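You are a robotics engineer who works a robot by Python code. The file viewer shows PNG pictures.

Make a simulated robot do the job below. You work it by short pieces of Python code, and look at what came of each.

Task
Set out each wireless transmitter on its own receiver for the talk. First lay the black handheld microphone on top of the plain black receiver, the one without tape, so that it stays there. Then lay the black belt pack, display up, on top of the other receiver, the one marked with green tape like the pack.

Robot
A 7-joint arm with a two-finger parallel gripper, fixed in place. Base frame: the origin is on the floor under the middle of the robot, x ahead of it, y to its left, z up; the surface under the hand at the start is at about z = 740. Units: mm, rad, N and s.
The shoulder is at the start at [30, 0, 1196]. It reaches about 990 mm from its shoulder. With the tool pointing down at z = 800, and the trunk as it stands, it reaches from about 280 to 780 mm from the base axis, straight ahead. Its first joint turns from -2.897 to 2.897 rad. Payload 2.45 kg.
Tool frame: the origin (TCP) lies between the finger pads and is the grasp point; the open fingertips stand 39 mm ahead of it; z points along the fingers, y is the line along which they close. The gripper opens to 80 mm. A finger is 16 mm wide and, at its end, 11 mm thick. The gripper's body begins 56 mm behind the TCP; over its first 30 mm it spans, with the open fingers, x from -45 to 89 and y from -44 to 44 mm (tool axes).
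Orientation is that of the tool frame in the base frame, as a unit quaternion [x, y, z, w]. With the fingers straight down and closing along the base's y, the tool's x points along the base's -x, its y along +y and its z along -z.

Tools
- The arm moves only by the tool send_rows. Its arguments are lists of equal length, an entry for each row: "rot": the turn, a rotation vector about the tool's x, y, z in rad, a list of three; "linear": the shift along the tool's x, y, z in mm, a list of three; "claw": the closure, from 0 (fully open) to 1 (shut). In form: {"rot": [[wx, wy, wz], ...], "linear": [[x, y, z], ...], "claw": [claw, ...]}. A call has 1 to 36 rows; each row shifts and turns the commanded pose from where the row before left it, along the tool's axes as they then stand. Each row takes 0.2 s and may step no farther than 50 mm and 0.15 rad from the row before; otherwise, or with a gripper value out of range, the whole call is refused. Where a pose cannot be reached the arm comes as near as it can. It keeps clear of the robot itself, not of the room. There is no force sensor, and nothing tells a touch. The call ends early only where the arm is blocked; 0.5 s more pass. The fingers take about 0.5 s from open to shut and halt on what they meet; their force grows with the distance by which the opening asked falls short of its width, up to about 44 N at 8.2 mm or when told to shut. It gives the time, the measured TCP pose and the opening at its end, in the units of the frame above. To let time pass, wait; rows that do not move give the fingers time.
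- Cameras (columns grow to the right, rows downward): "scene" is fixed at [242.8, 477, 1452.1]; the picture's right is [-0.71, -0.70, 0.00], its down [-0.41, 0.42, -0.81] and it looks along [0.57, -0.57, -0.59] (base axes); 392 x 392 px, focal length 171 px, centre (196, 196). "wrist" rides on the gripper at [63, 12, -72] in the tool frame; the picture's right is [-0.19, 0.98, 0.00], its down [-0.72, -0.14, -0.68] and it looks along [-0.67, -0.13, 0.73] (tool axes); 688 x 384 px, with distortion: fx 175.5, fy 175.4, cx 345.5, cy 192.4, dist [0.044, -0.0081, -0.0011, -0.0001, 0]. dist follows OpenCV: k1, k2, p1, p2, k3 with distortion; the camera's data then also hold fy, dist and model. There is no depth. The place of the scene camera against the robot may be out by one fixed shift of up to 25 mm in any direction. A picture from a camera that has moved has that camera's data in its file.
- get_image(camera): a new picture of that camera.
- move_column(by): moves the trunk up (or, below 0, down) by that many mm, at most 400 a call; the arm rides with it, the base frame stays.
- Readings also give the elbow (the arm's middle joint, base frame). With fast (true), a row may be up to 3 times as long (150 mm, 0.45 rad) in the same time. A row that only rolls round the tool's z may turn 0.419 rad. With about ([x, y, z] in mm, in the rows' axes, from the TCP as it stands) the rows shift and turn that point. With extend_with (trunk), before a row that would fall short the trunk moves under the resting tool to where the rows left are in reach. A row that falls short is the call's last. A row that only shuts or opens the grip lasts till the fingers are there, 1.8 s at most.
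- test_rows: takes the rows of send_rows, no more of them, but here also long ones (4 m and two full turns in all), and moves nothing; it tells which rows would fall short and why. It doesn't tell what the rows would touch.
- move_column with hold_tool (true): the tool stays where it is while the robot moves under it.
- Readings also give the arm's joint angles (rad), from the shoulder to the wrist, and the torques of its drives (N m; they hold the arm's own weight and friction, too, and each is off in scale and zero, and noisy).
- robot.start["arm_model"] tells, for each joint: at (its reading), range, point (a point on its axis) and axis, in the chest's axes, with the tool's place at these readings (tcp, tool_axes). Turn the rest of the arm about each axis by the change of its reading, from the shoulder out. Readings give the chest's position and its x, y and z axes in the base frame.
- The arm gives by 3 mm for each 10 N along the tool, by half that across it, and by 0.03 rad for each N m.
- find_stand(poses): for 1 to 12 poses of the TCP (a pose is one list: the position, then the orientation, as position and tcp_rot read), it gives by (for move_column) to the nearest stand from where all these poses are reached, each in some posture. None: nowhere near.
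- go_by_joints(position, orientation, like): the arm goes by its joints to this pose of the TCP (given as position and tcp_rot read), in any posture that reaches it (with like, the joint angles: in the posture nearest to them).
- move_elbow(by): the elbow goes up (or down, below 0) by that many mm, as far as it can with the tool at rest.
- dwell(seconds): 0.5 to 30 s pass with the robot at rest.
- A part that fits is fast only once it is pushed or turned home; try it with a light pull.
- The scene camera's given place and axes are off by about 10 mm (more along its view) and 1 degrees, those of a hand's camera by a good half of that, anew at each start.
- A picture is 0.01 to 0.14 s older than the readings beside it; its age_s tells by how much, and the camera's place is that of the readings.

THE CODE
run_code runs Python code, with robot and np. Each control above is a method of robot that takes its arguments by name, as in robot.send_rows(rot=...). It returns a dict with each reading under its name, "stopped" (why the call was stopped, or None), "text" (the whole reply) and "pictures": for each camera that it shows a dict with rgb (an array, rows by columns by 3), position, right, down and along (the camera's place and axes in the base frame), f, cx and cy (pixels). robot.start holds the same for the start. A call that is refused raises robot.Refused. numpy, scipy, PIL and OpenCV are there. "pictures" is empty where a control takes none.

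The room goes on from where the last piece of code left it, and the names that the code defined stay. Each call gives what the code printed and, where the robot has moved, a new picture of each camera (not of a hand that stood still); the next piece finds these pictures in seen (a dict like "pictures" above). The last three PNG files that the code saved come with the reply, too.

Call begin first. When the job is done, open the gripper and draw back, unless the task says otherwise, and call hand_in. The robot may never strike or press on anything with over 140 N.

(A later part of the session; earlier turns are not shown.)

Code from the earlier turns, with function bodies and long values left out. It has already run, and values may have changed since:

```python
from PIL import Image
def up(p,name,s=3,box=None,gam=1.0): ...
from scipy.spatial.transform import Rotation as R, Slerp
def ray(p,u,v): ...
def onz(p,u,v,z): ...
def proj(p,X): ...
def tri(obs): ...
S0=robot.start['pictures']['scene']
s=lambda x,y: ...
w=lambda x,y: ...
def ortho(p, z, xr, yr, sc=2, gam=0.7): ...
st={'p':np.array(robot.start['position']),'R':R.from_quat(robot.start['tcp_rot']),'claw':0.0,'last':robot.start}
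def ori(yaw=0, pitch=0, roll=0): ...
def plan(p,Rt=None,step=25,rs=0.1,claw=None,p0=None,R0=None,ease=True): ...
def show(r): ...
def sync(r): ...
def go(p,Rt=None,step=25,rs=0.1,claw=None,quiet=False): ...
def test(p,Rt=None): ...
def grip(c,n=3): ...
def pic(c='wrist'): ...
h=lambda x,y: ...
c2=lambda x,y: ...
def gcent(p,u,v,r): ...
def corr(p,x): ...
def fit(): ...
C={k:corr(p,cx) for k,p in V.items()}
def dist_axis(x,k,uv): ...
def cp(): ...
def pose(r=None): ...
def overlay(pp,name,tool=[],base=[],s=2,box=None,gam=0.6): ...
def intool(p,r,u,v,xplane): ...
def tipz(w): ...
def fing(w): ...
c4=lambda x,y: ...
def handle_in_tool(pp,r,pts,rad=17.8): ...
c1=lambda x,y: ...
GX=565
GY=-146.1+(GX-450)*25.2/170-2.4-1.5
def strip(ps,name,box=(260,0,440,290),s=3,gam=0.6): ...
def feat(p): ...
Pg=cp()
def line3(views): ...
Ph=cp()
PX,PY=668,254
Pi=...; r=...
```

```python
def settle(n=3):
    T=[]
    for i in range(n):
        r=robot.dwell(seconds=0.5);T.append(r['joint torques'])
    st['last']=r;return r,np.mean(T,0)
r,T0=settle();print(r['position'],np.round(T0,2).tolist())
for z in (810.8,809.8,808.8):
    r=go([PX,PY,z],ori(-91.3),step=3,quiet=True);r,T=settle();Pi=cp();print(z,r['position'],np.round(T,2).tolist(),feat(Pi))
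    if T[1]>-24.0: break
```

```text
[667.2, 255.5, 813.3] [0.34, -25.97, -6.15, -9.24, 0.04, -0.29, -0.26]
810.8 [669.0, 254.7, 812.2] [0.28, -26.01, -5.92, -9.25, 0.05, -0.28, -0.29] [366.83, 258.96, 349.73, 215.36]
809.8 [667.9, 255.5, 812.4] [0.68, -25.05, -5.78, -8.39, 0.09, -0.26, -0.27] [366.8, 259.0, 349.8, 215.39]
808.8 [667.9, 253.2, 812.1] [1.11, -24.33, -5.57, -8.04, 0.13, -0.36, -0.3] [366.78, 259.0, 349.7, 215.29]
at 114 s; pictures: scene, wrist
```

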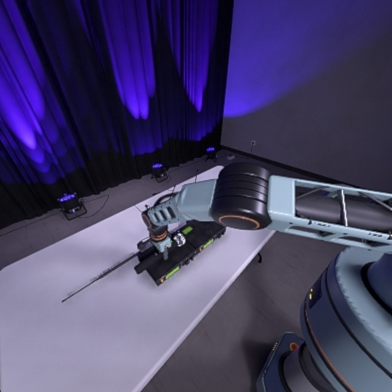

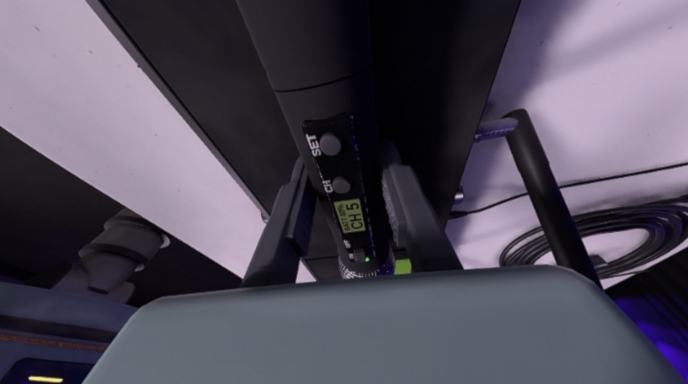

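```python
cl=[0.62,0.58,0.54,0.5,0.46,0.46]
r=robot.send_rows(rot=[[0,0,0]]*len(cl),linear=[[0,0,0]]*len(cl),claw=cl);st['claw']=0.46;st['last']=r;show(r)
Pj=cp();print(feat(Pj))
r=robot.dwell(seconds=4);show(r);Pk=cp();print(feat(Pk))
strip([Pi,Pj,Pk],'a.png',gam=0.5)
```

```text
t 116.3 pos [668.9, 255.0, 811.0] q [0.715, 0.699, 0.001, 0.0] w 42.7 stop None 
  J [-0.639, 1.384, -0.531, 1.073, 0.721, 0.855, 1.6] T [-0.43, -23.35, -4.82, -7.53, 0.12, -0.38, -0.29] elbow [367.2, 224.7, 1238.9]
[366.3, 259.87, 349.03, 215.74]
t 120.3 pos [668.9, 255.0, 811.0] q [0.715, 0.699, 0.001, 0.0] w 42.7 stop None 
  J [-0.639, 1.384, -0.531, 1.073, 0.721, 0.855, 1.6] T [-0.19, -23.31, -4.72, -7.76, 0.15, -0.3, -0.26] elbow [367.2, 224.7, 1238.9]
[366.33, 259.88, 348.99, 215.71]
at 120 s; pictures: scene, wrist, a.png
```

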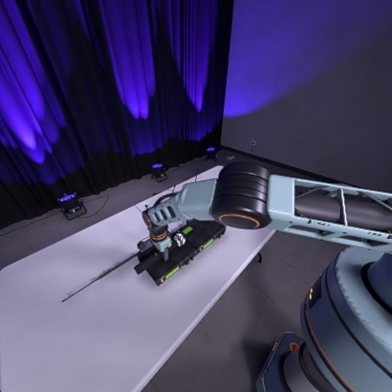

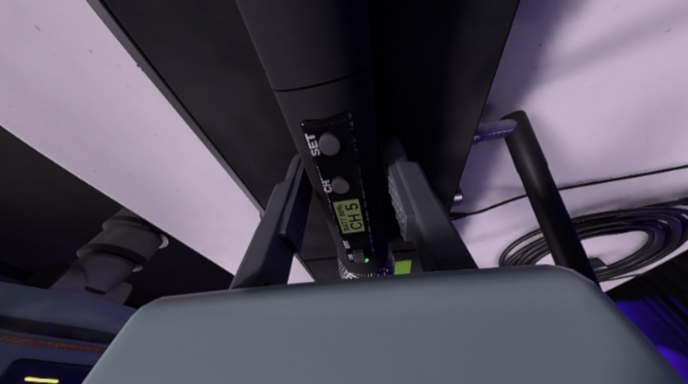

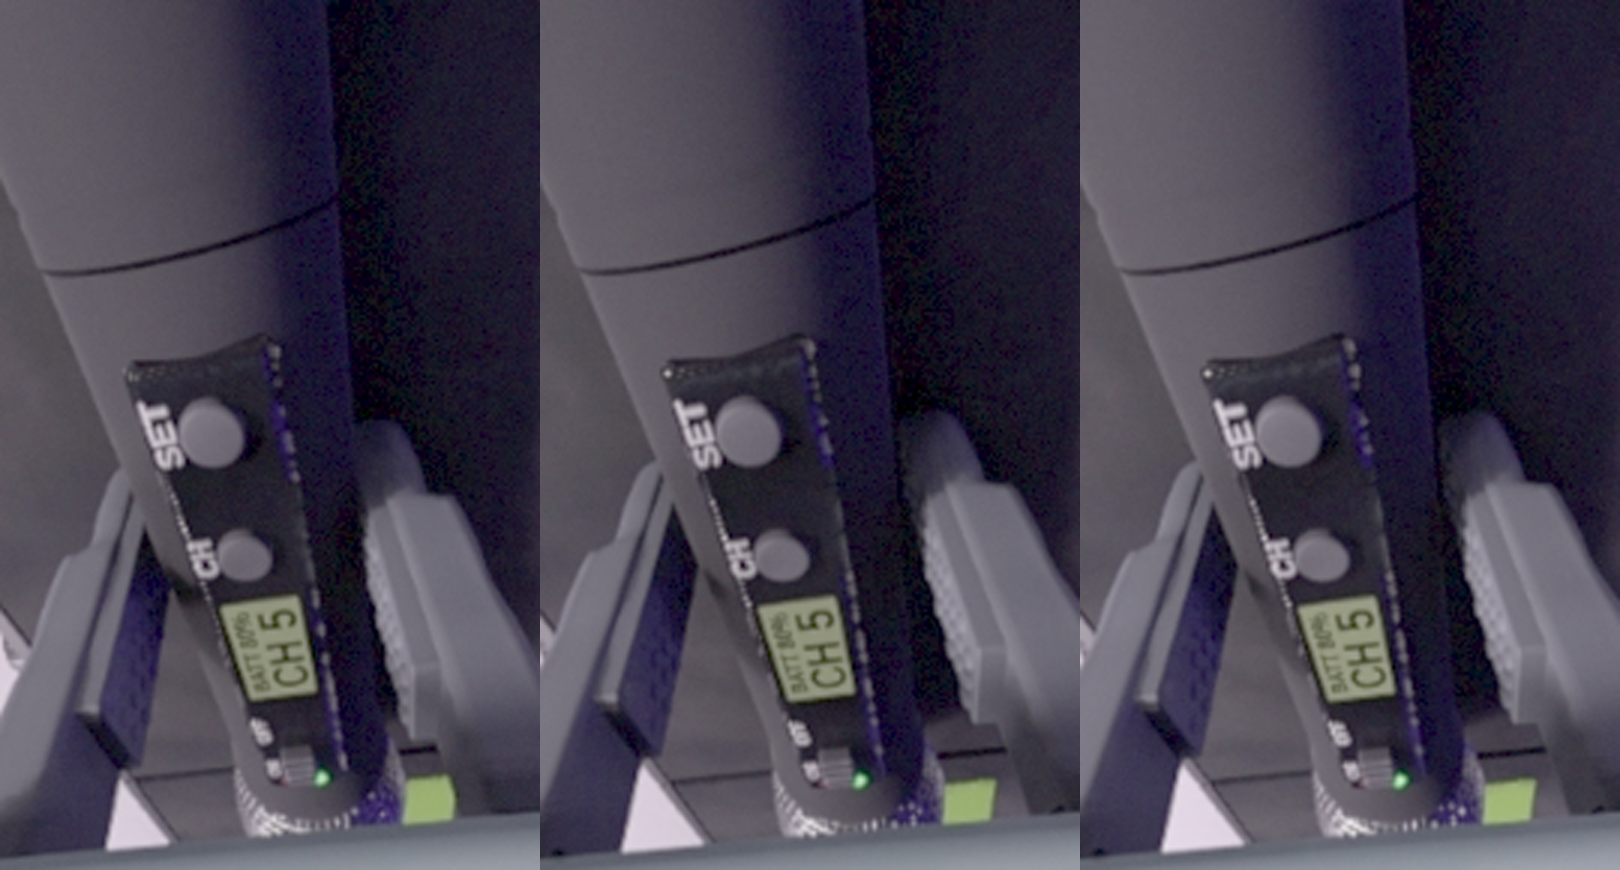

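```python
r=go([PX,PY,814],ori(-91.3),step=3)
r=robot.send_rows(rot=[[0,0,0]]*5,linear=[[0,0,-2]]*5,claw=[0.42,0.37,0.32,0.27,0.22]);st['claw']=0.22;st['p']=st['p']+[0,0,10];st['last']=r;show(r)
Pj=cp()
r=robot.dwell(seconds=15);show(r);Pk=cp()
print(gcent(Pj,366,245,12),gcent(Pk,366,245,12))
print(gcent(Pj,349,200,22),gcent(Pk,349,200,22))
strip([Pj,Pk],'a.png',gam=0.5)
```

```text
t 121.5 pos [667.2, 254.6, 813.7] q [0.715, 0.699, 0.001, -0.001] w 42.7 stop None 
  J [-0.654, 1.386, -0.559, 1.082, 0.757, 0.864, 1.583] T [-0.11, -24.73, -6.08, -7.84, 0.07, -0.19, -0.26] elbow [363.0, 226.0, 1239.8]
t 122.9 pos [666.5, 255.8, 825.1] q [0.715, 0.699, 0.001, -0.001] w 62.3 stop None 
  J [-0.66, 1.365, -0.562, 1.1, 0.752, 0.871, 1.583] T [0.02, -24.37, -5.7, -8.06, 0.0, -0.2, -0.25] elbow [362.4, 231.6, 1252.0]
t 137.9 pos [666.4, 255.8, 825.1] q [0.715, 0.699, 0.001, -0.001] w 62.3 stop None 
  J [-0.661, 1.365, -0.562, 1.1, 0.752, 0.871, 1.583] T [0.27, -24.36, -5.48, -8.29, 0.07, -0.28, -0.3] elbow [362.4, 231.6, 1252.0]
(np.float64(366.99626865671644), np.float64(241.17324093816632)) (np.float64(367.0146934460888), np.float64(241.1229386892178))
(np.float64(352.234394529814), np.float64(197.4429086096611)) (np.float64(352.4492933330123), np.float64(197.35987046444995))
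at 138 s; pictures: scene, wrist, a.png
```

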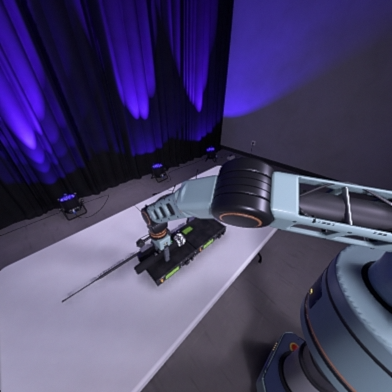

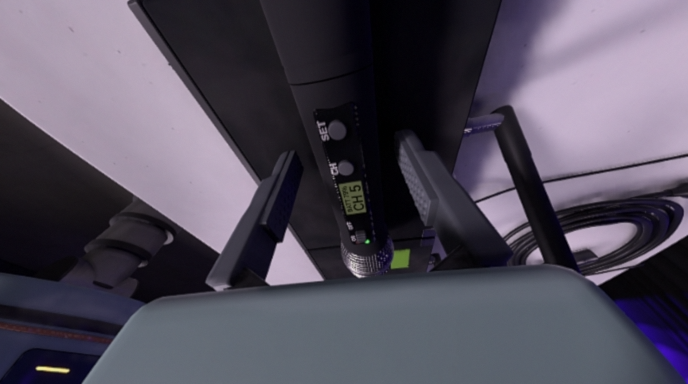

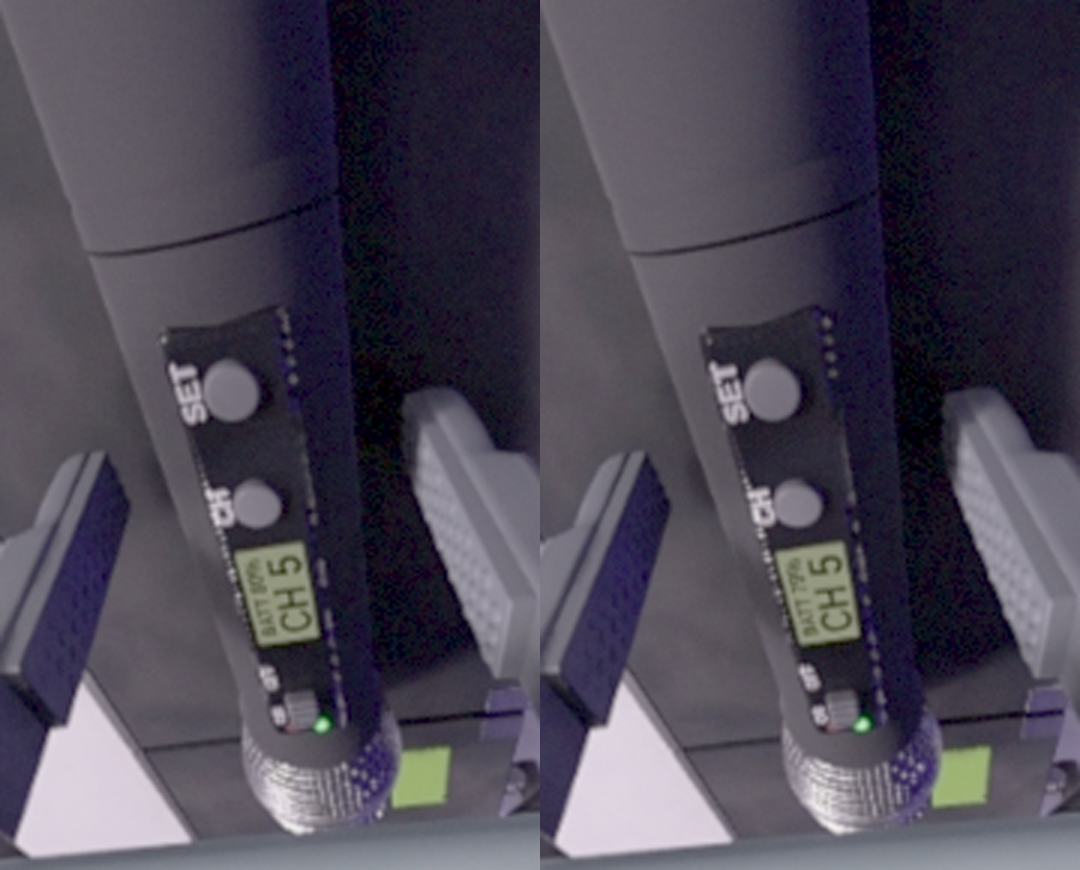

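```python
r=go([PX-3,PY,900],ori(-91.3),step=15)
r=go([560,220,920],ori(-30),step=25,quiet=True)
r=go([560,230,920],ori(0),step=25);M1=cp();up(M1,'b.png',2,None,0.5)
r=go([580,-240,920],ori(0),step=35,quiet=True)
r=grip(0.0)
r=go([720,-245,890],ori(0),step=25)
K1=cp();up(K1,'a.png',4,(200,20,520,280),0.55)
```

```text
t 140.1 pos [665.4, 254.1, 900.2] q [0.715, 0.699, 0.001, -0.001] w 62.3 stop None 
  J [-0.688, 1.225, -0.588, 1.19, 0.712, 0.927, 1.581] T [0.5, -23.5, -6.14, -8.76, -0.01, -0.21, -0.25] elbow [349.3, 232.5, 1301.7]
t 145.8 pos [561.3, 231.1, 922.2] q [-0.003, 1.0, 0.0, 0.0] w 62.3 stop None 
  J [-0.567, 0.911, -0.218, 1.669, 0.309, 0.595, 0.168] T [0.32, -21.04, -1.92, -8.48, 0.06, -0.27, -0.3] elbow [323.5, 176.7, 1414.7]
t 150.7 pos [580.6, -240.4, 921.2] q [-0.003, 1.0, 0.001, 0.0] w 79.5 stop None 
  J [0.309, 0.942, -0.148, 1.581, 0.204, 0.634, -0.567] T [0.41, -21.73, -1.26, -8.84, 0.08, -0.25, -0.32] elbow [361.0, -114.6, 1403.2]
t 153.0 pos [721.5, -245.8, 891.9] q [-0.003, 1.0, 0.001, -0.001] w 79.5 stop None 
  J [0.276, 1.295, -0.162, 0.869, 0.187, 0.99, -0.429] T [0.81, -25.33, -1.18, -11.48, 0.07, -0.31, -0.34] elbow [414.8, -112.7, 1269.2]
at 153 s; pictures: scene, wrist, b.png, a.png
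```

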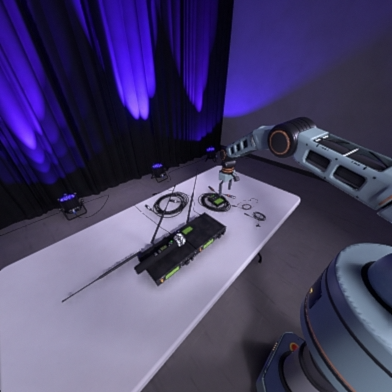

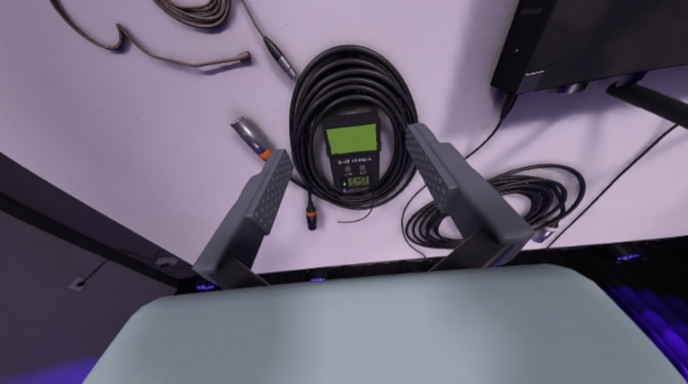

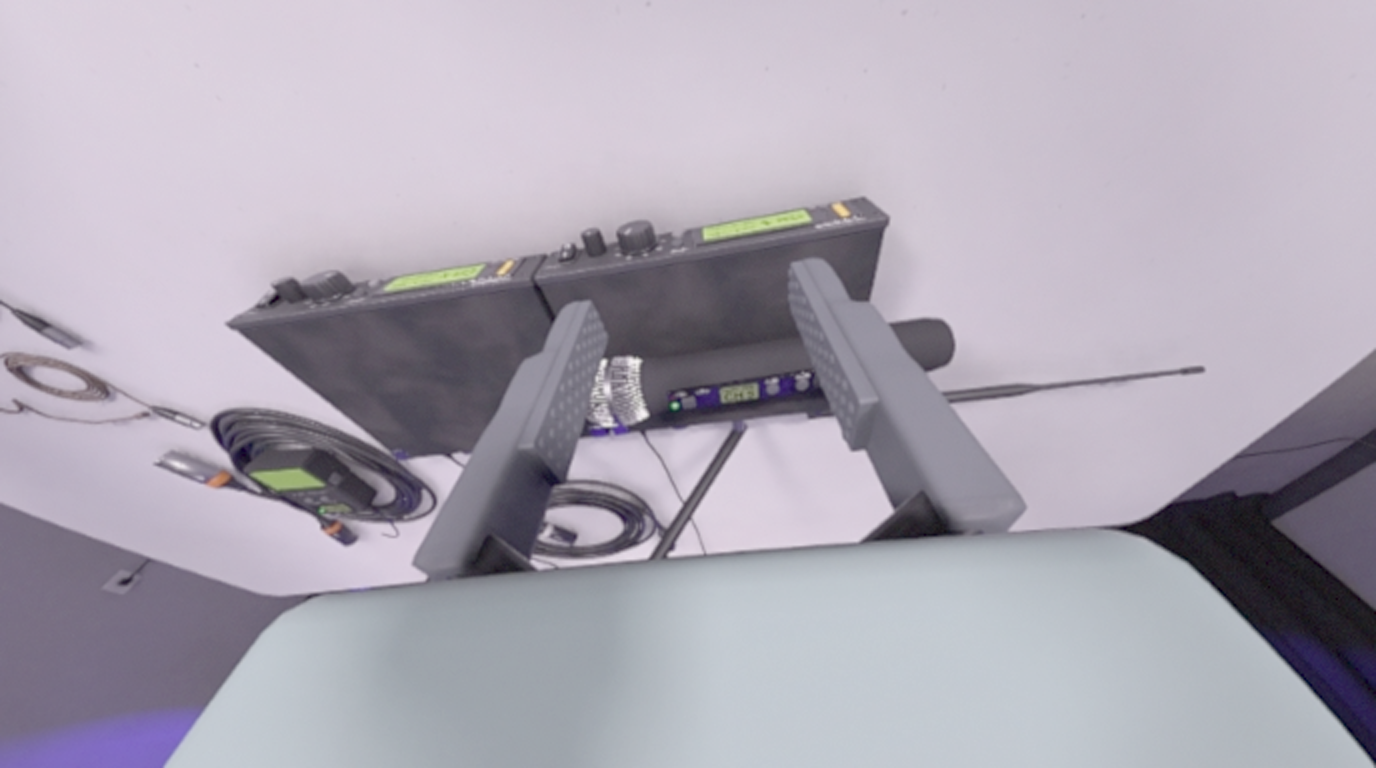

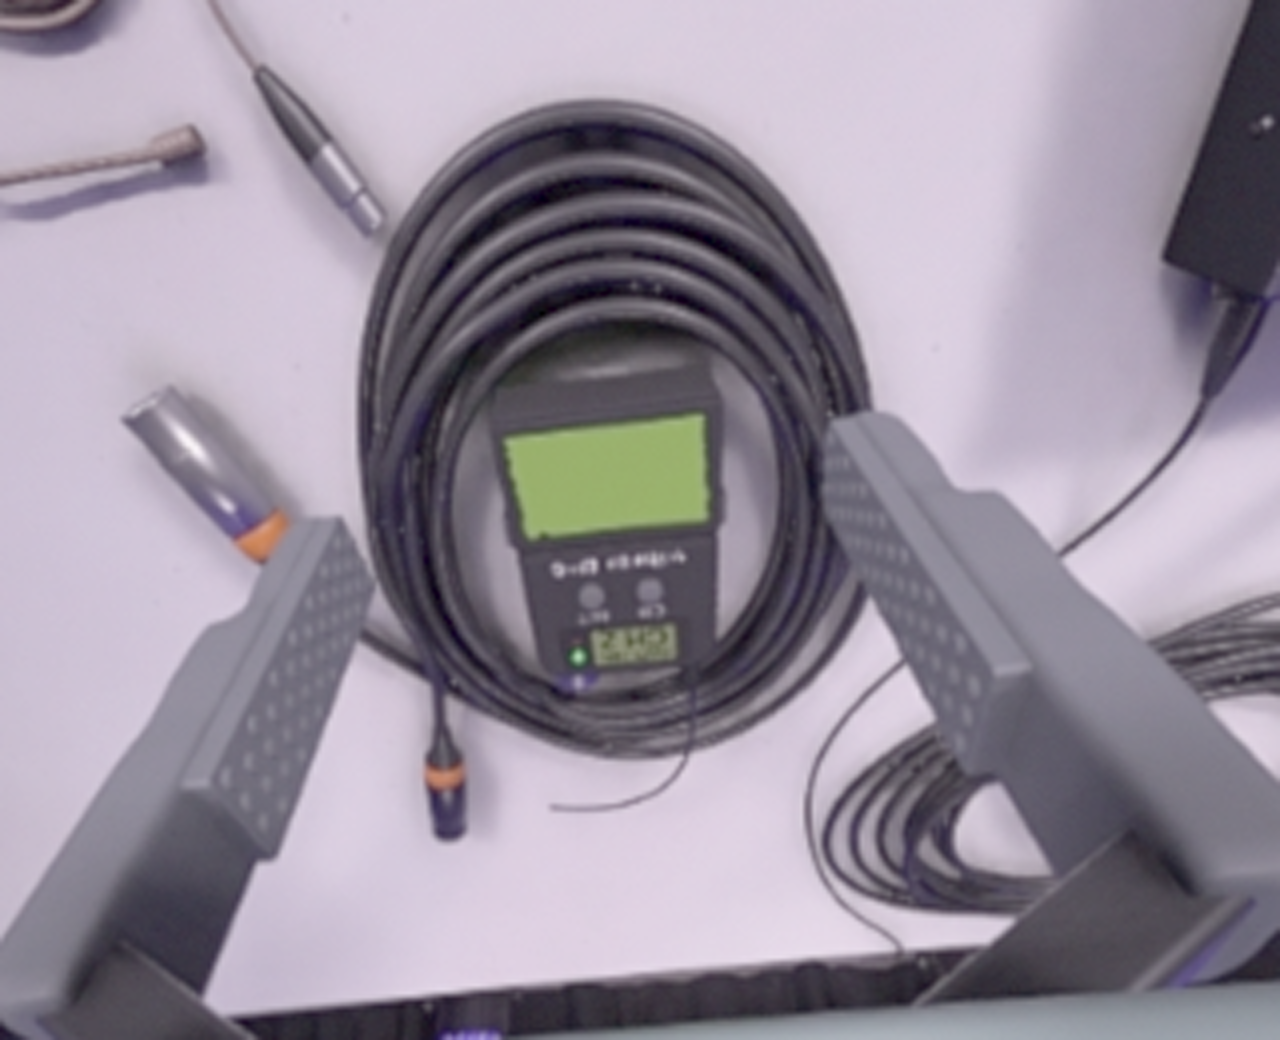

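```python
ps=[list(p)+list(ori(y).as_quat()) for p,y in [([790,-245,780],0),([790,-245,880],0),([780,-215,860],-80),([770,-280,860],80),([660,15,820],0)]]
print(robot.find_stand(poses=ps)['text'])
ps=[list(p)+list(ori(y).as_quat()) for p,y in [([815,-245,780],0),([815,-245,880],0)]]
print(robot.find_stand(poses=ps)['text'])
up(pic('scene'),'a.png',3,None,0.7)
```

```text
by: None
by: None
at 153 s; pictures: scene, wrist, a.png
```

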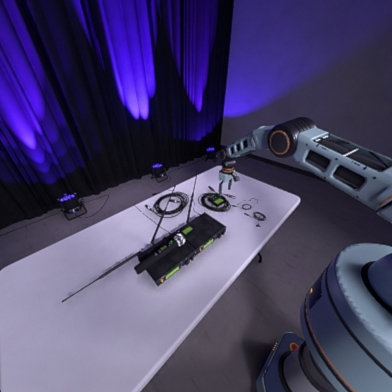

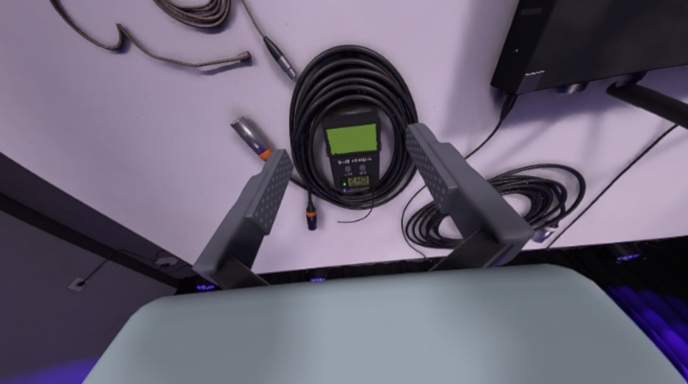

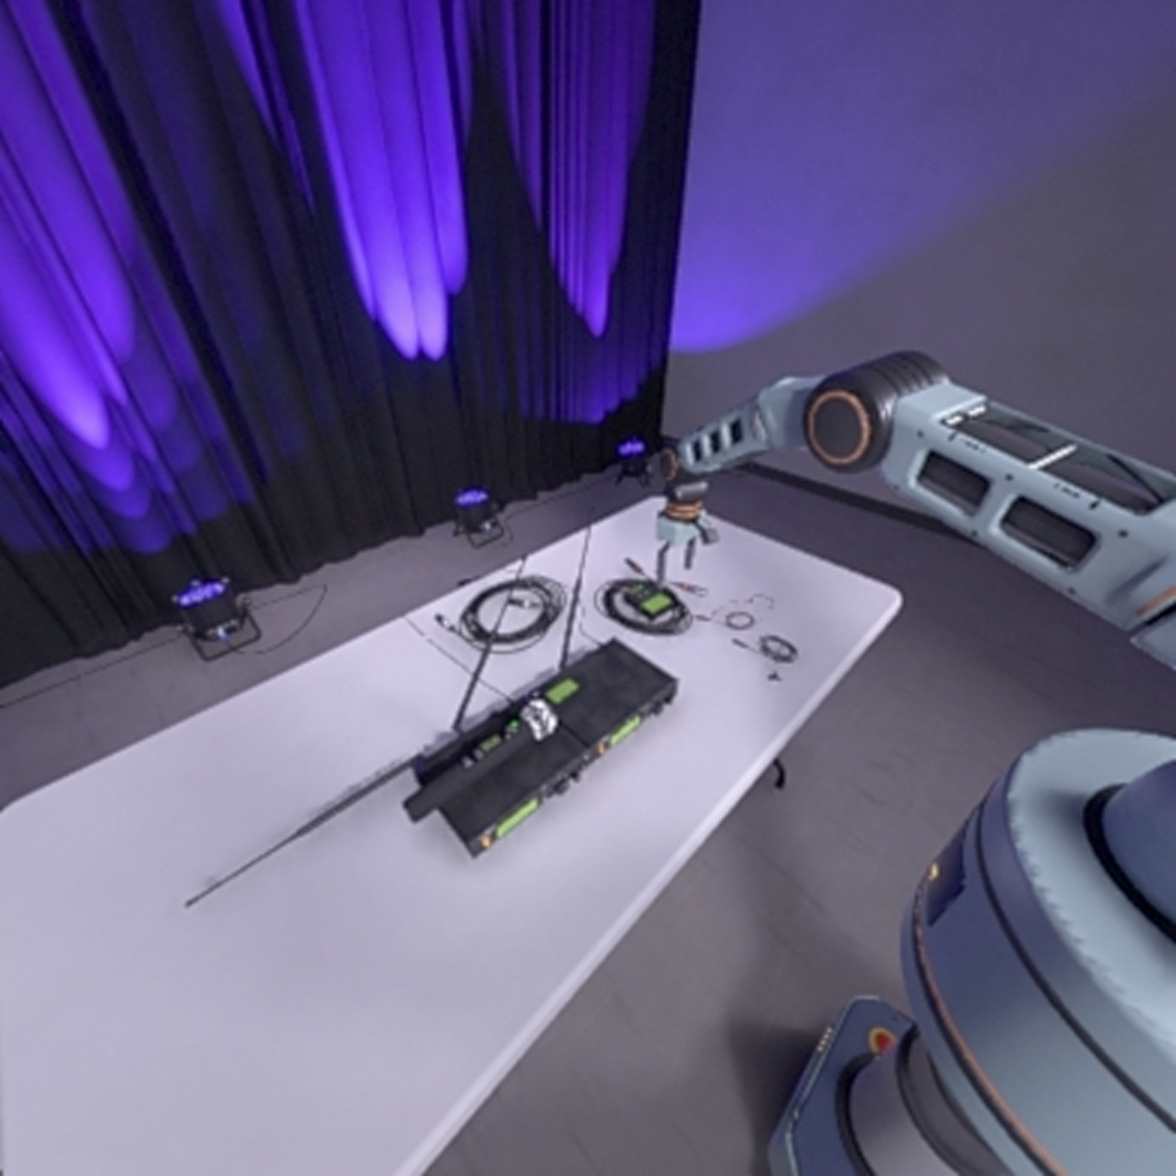

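```python
r=go([725,-225,850],ori(-60),step=25)
K2=cp();up(K2,'a.png',3,(200,0,640,290),0.55)
r=go([720,-245,870],ori(0),step=25,quiet=True)
r=go([715,-275,850],ori(60),step=25)
K3=cp();up(K3,'b.png',3,(60,0,500,290),0.55)
r=go([745,-245,840],ori(0,10),step=25)
K4=cp();up(K4,'c.png',4,(200,20,520,280),0.55)
```

```text
t 156.7 pos [724.3, -223.5, 852.0] q [0.501, 0.865, 0.0, -0.003] w 79.5 stop None 
  J [0.164, 1.395, -0.374, 0.84, 0.45, 0.976, 0.55] T [0.4, -25.64, -3.17, -10.31, 0.03, -0.25, -0.35] elbow [427.0, -80.4, 1236.4]
t 163.0 pos [714.4, -273.7, 850.1] q [-0.5, 0.866, 0.0, -0.001] w 79.5 stop None 
  J [0.384, 1.396, 0.012, 0.777, -0.016, 0.97, -1.421] T [0.94, -25.88, 0.55, -11.57, -0.03, -0.15, -0.31] elbow [407.5, -150.5, 1234.4]
t 166.2 pos [745.4, -243.0, 840.4] q [0.0, 0.996, 0.001, 0.086] w 79.5 stop None 
  J [0.295, 1.372, -0.115, 0.876, 0.248, 0.745, -0.48] T [0.07, -25.39, -1.32, -11.21, 0.19, -0.38, -0.28] elbow [415.8, -122.8, 1245.3]
at 166 s; pictures: scene, wrist, a.png, b.png, c.png
```

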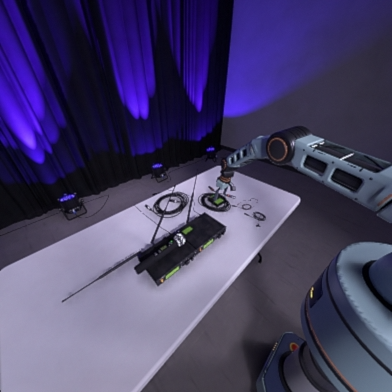

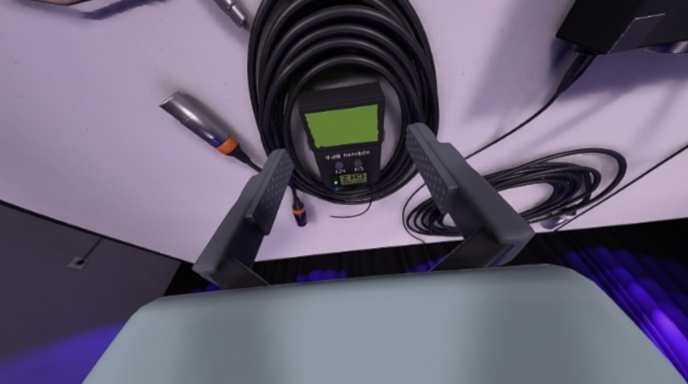

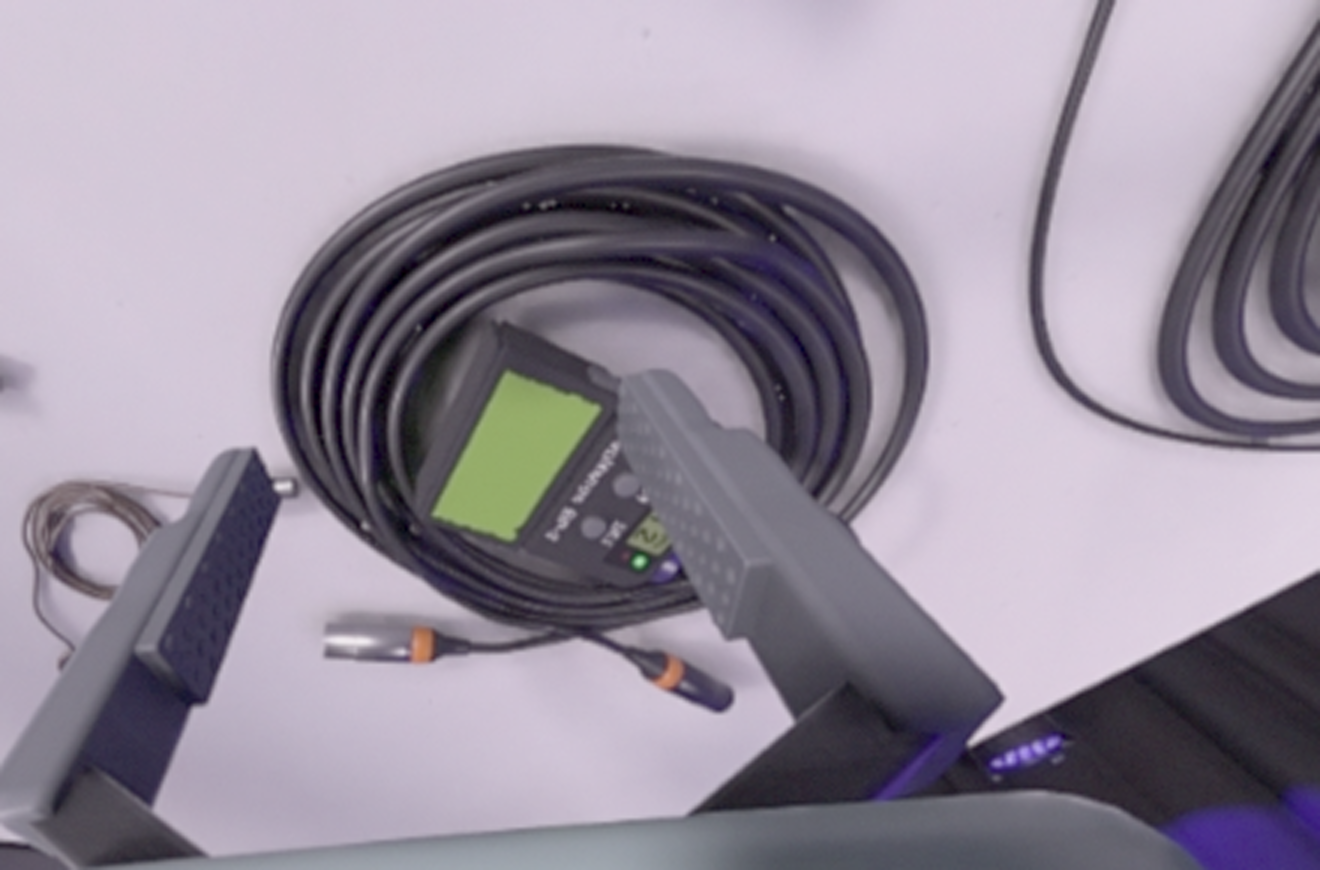

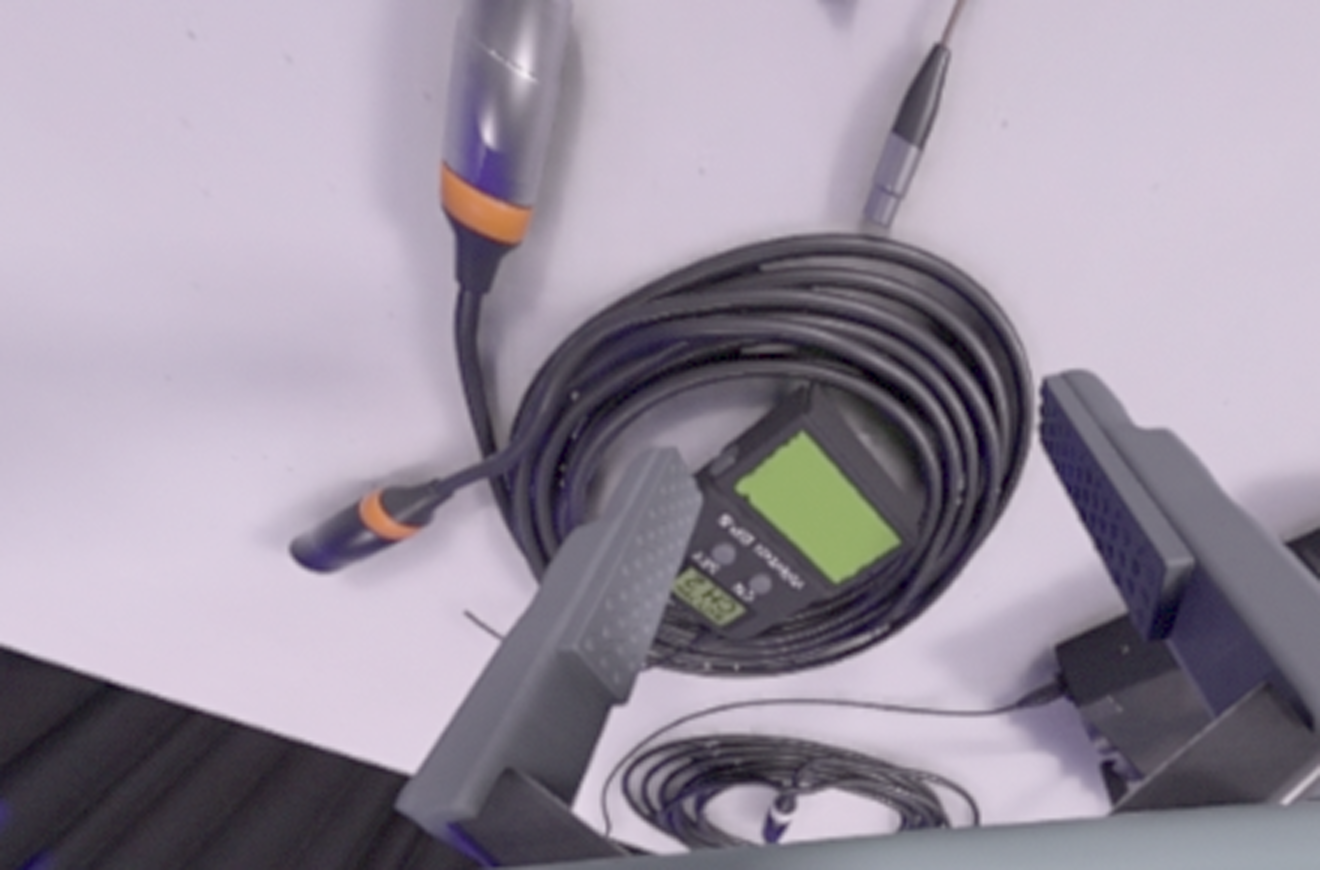

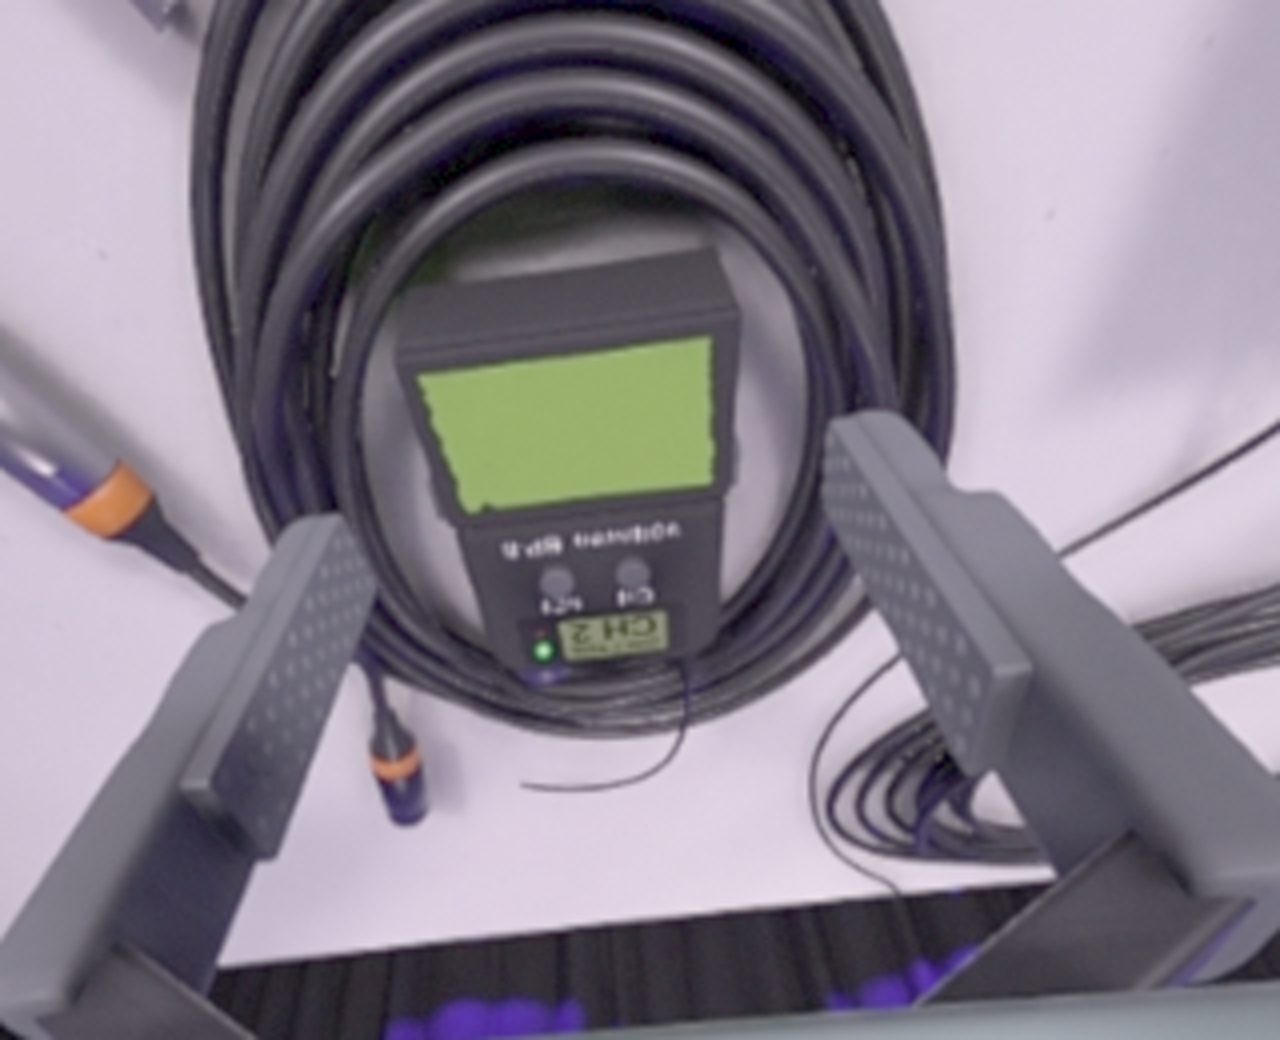

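```python
k1=c1;k4=c1
k2=lambda x,y:(200+(x+.5)/3-.5,(y+.5)/3-.5)
k3=lambda x,y:(60+(x+.5)/3-.5,(y+.5)/3-.5)
W9c=C['W9']
PP={}
for n,o in dict(
 tapeNL=[(K1,*k1(503,437)),(K2,*k2(432,517)),(K3,*k3(803,430)),(K4,*k4(418,375)),(W9c,*h(131,130))],
 tapeNR=[(K1,*k1(704,414)),(K2,*k2(508,371)),(K3,*k3(902,543)),(K4,*k4(711,337)),(W9c,*h(285,274))],
 tapeFL=[(K1,*k1(527,539)),(K2,*k2(513,542)),(K3,*k3(735,487)),(K4,*k4(467,513)),(W9c,*h(71,157))],
 tapeFR=[(K1,*k1(709,521)),(K2,*k2(602,407)),(K3,*k3(837,583)),(K4,*k4(712,485)),(W9c,*h(226,292))],
 setb=[(K1,*k1(592,596)),(K2,*k2(592,528)),(K3,*k3(723,554)),(K4,*k4(556,582)),(W9c,*h(77,221))],
 chb=[(K1,*k1(650,591)),(K2,*k2(624,487)),(K3,*k3(761,583)),(K4,*k4(632,574)),(W9c,*h(136,265))],
 led=[(K1,*k1(578,656)),(K2,*k2(639,562)),(K4,*k4(543,650)),(W9c,*h(11,215))],
 botNR=[(K1,*k1(710,364)),(K4,*k4(714,248)),(W9c,*h(338,262))],
 tabL=[(K3,*k3(724,461)),(W9c,*h(72,132))],
 anttip=[(K1,*k1(550,806)),(K3,*k3(465,612)),(K4,*k4(522,785))],
).items():
    X,e=tri(o);PP[n]=X;print(n,X,np.round(np.linalg.norm(e,axis=1),1))
zt=np.mean([PP[k][2] for k in PP if k.startswith('tape')])
Image.fromarray(np.hstack([ortho(p,zt,(660,900),(-330,-160),3,0.5) for p in (K4,K2,K3)])).save('a.png')
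```

```text
tapeNL [ 739.1 -270.2  772.8] [0.5 2.1 1.  2.2 2.7]
tapeNR [ 743.5 -215.5  773. ] [0.6 2.7 1.  1.9 2.7]
tapeFL [ 770.4 -271.1  773.6] [0.8 2.  1.2 1.7 3.7]
tapeFR [ 774.4 -216.6  774.6] [0.9 1.6 1.  1.3 1.8]
setb [ 793.6 -255.6  776. ] [0.5 1.5 0.3 1.1 2.5]
chb [ 794.5 -237.   776.4] [0.9 2.  0.7 1.1 3.5]
led [ 819.6 -265.3  774.1] [0.2 1.4 1.1 2.5]
botNR [ 740.7 -210.   746.9] [0.2 0.7 0.5]
tabL [ 769.  -277.3  764.8] [0.8 1.1]
anttip [ 928.8 -300.   751.1] [0.4 0.6 0.3]
at 166 s; pictures: a.png
```

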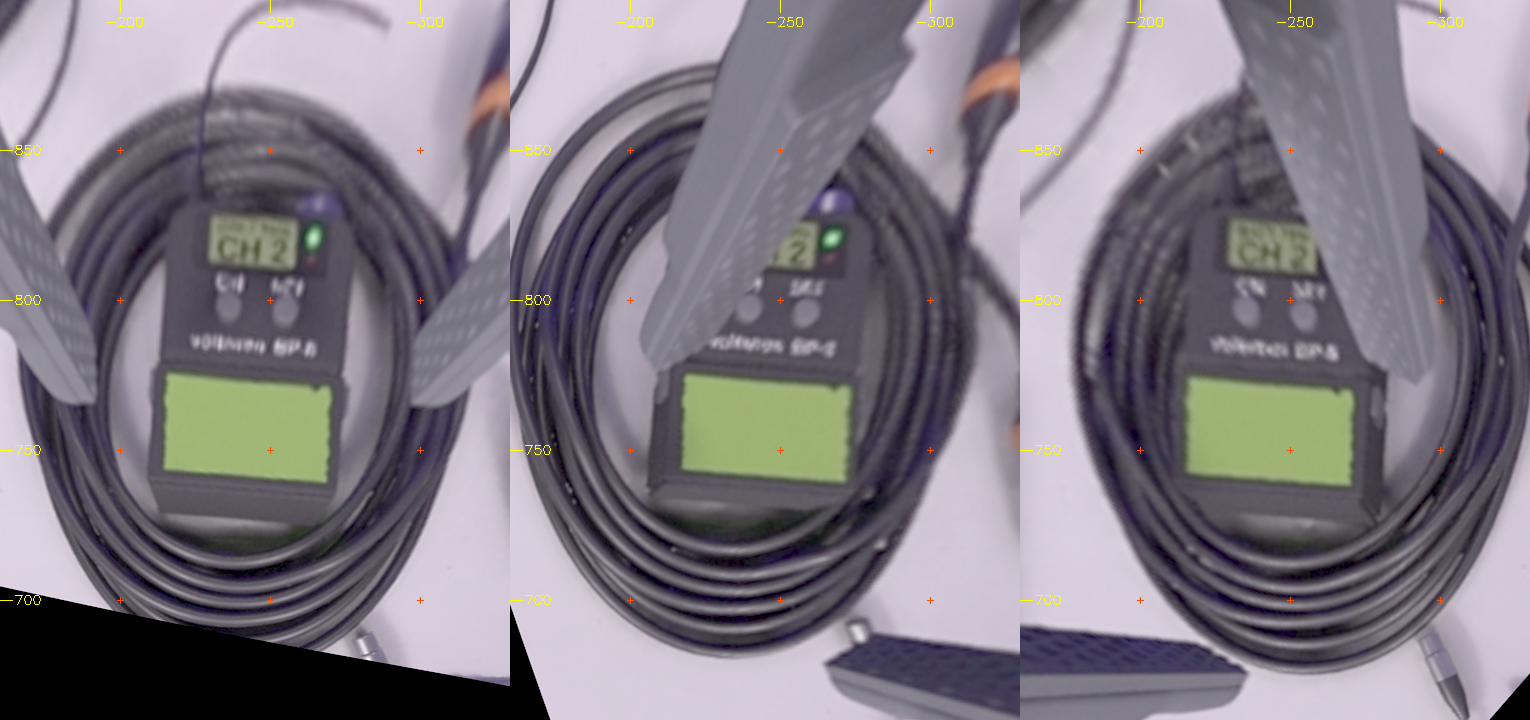

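```python
r=robot.move_column(by=-150,hold_tool=True);show(r);print(r['chest position'])
RG=ori(-3.5,15);dG=RG.apply([0,0,1])
CT=np.array([795,-246.3,762.]);TG=CT-21.4*dG
print(TG,dG)
st['p']=np.array(r['position']);st['R']=R.from_quat(r['tcp_rot'])
test(TG+[0,0,45],RG);test(TG,RG)
```

```text
t 169.0 pos [745.7, -241.3, 841.1] q [-0.001, 0.996, 0.001, 0.087] w 79.5 stop None 
  J [0.265, 1.112, -0.168, 1.002, 0.269, 0.885, -0.485] T [0.66, -25.44, -0.68, -12.09, 0.06, -0.39, -0.23] elbow [394.8, -105.8, 1196.7]
[1.1, 0.5, 1053.5]
[ 789.5 -246.   782.7] [ 0.3 -0.  -1. ]
every row is in reach
every row is in reach
at 169 s; pictures: scene, wrist
```

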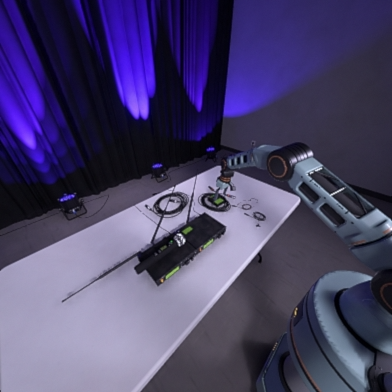

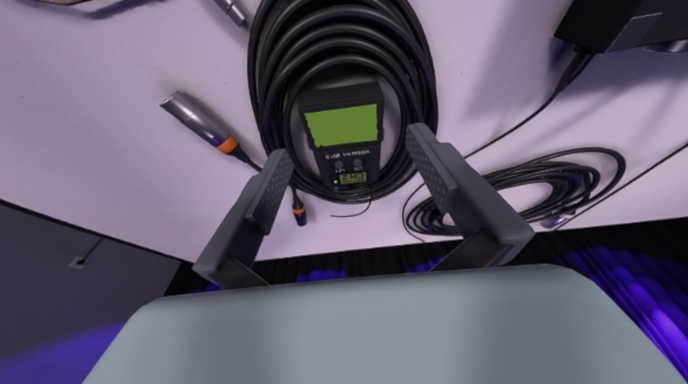

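```python
r=go(TG+[0,0,55],RG,step=15,claw=0.06)
r=go(TG+[0,0,30],RG,step=8)
r,T=settle(1);show(r)
K5=cp()
overlay(K5,'a.png',tool=fing(r['gripper_width']),base=[PP[k] for k in PP],s=4,box=(200,0,520,280),gam=0.5)
Image.fromarray(ortho(K5,zt,(700,880),(-330,-160),4,0.5)).save('b.png')
```

```text
t 170.6 pos [789.1, -247.3, 838.5] q [0.03, 0.991, -0.006, 0.13] w 75.6 stop None 
  J [0.269, 1.21, -0.171, 0.82, 0.288, 0.878, -0.407] T [0.08, -25.84, -1.16, -12.5, 0.14, -0.53, -0.24] elbow [409.3, -110.9, 1160.7]
t 172.3 pos [789.7, -247.2, 811.8] q [0.028, 0.991, -0.005, 0.13] w 75.6 stop None 
  J [0.269, 1.246, -0.166, 0.81, 0.29, 0.85, -0.408] T [-0.03, -25.82, -1.51, -12.37, 0.09, -0.63, -0.24] elbow [409.5, -112.8, 1145.6]
t 172.8 pos [789.8, -247.2, 812.0] q [0.028, 0.991, -0.005, 0.13] w 75.6 stop None 
  J [0.269, 1.246, -0.166, 0.81, 0.29, 0.85, -0.408] T [0.44, -26.22, -1.1, -12.02, 0.12, -0.53, -0.32] elbow [409.5, -112.8, 1145.6]
at 173 s; pictures: scene, wrist, a.png, b.png
```

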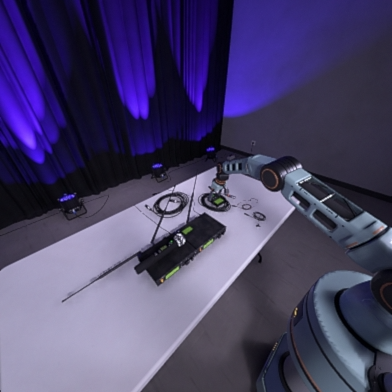

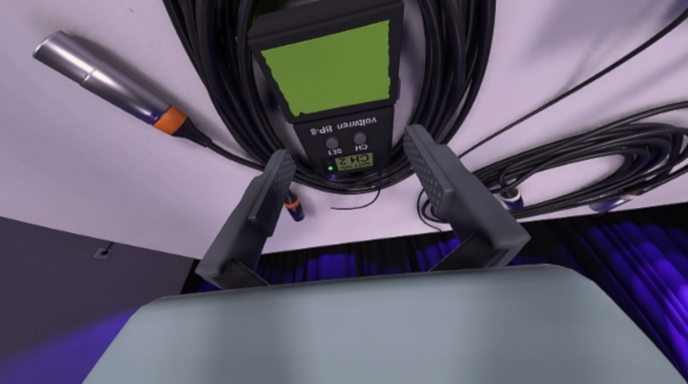

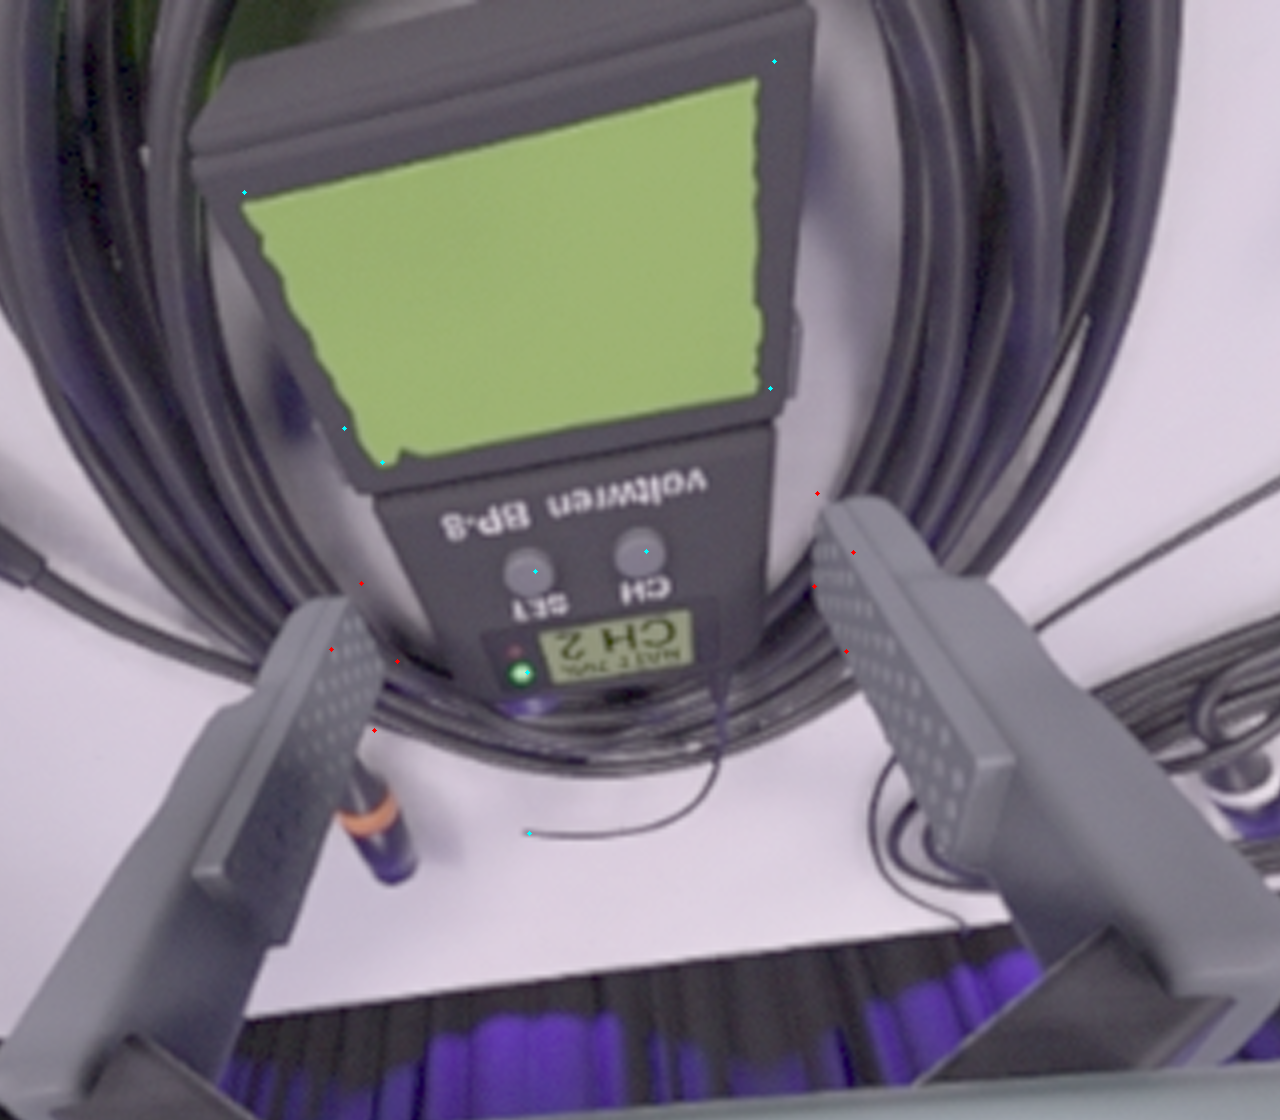

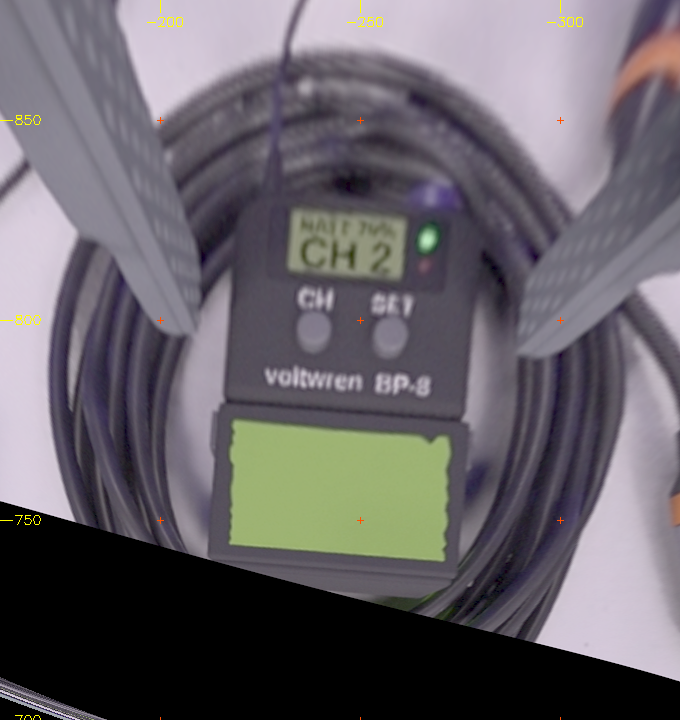

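```python
RG=ori(-4.3,15);TG=np.array([788,-245.4,782.])
r=go(TG+[0,0,28],RG,step=8,claw=0.115)
r=go(TG+[0,0,12],RG,step=5);r,T=settle(2);print(r['position'],np.round(T,2).tolist());Ka=cp()
r=go(TG,RG,step=4);r,T=settle(2);print(r['position'],np.round(T,2).tolist());Kb=cp()
strip([Ka,Kb],'a.png',box=(220,0,480,280),gam=0.5)
```

```text
t 173.7 pos [787.1, -247.2, 810.9] q [0.038, 0.991, -0.007, 0.131] w 70.5 stop None 
  J [0.265, 1.241, -0.171, 0.826, 0.291, 0.838, -0.393] T [0.29, -26.03, -1.51, -12.1, 0.11, -0.51, -0.3] elbow [411.2, -114.5, 1149.3]
t 175.5 pos [787.2, -246.6, 793.2] q [0.038, 0.991, -0.007, 0.131] w 70.5 stop None 
  J [0.267, 1.265, -0.166, 0.822, 0.291, 0.817, -0.394] T [-0.34, -25.9, -1.1, -11.69, 0.13, -0.67, -0.3] elbow [413.8, -110.1, 1139.3]
[787.1, -246.4, 793.1] [0.29, -25.97, -1.33, -12.08, 0.12, -0.55, -0.28]
t 178.1 pos [786.2, -246.3, 782.2] q [0.038, 0.991, -0.007, 0.131] w 70.5 stop None 
  J [0.269, 1.283, -0.164, 0.819, 0.293, 0.805, -0.396] T [0.32, -25.52, -1.31, -11.99, 0.09, -0.54, -0.22] elbow [412.9, -110.8, 1131.1]
[786.0, -245.2, 782.0] [0.18, -26.09, -1.18, -11.78, 0.12, -0.58, -0.3]
at 179 s; pictures: scene, wrist, a.png
```

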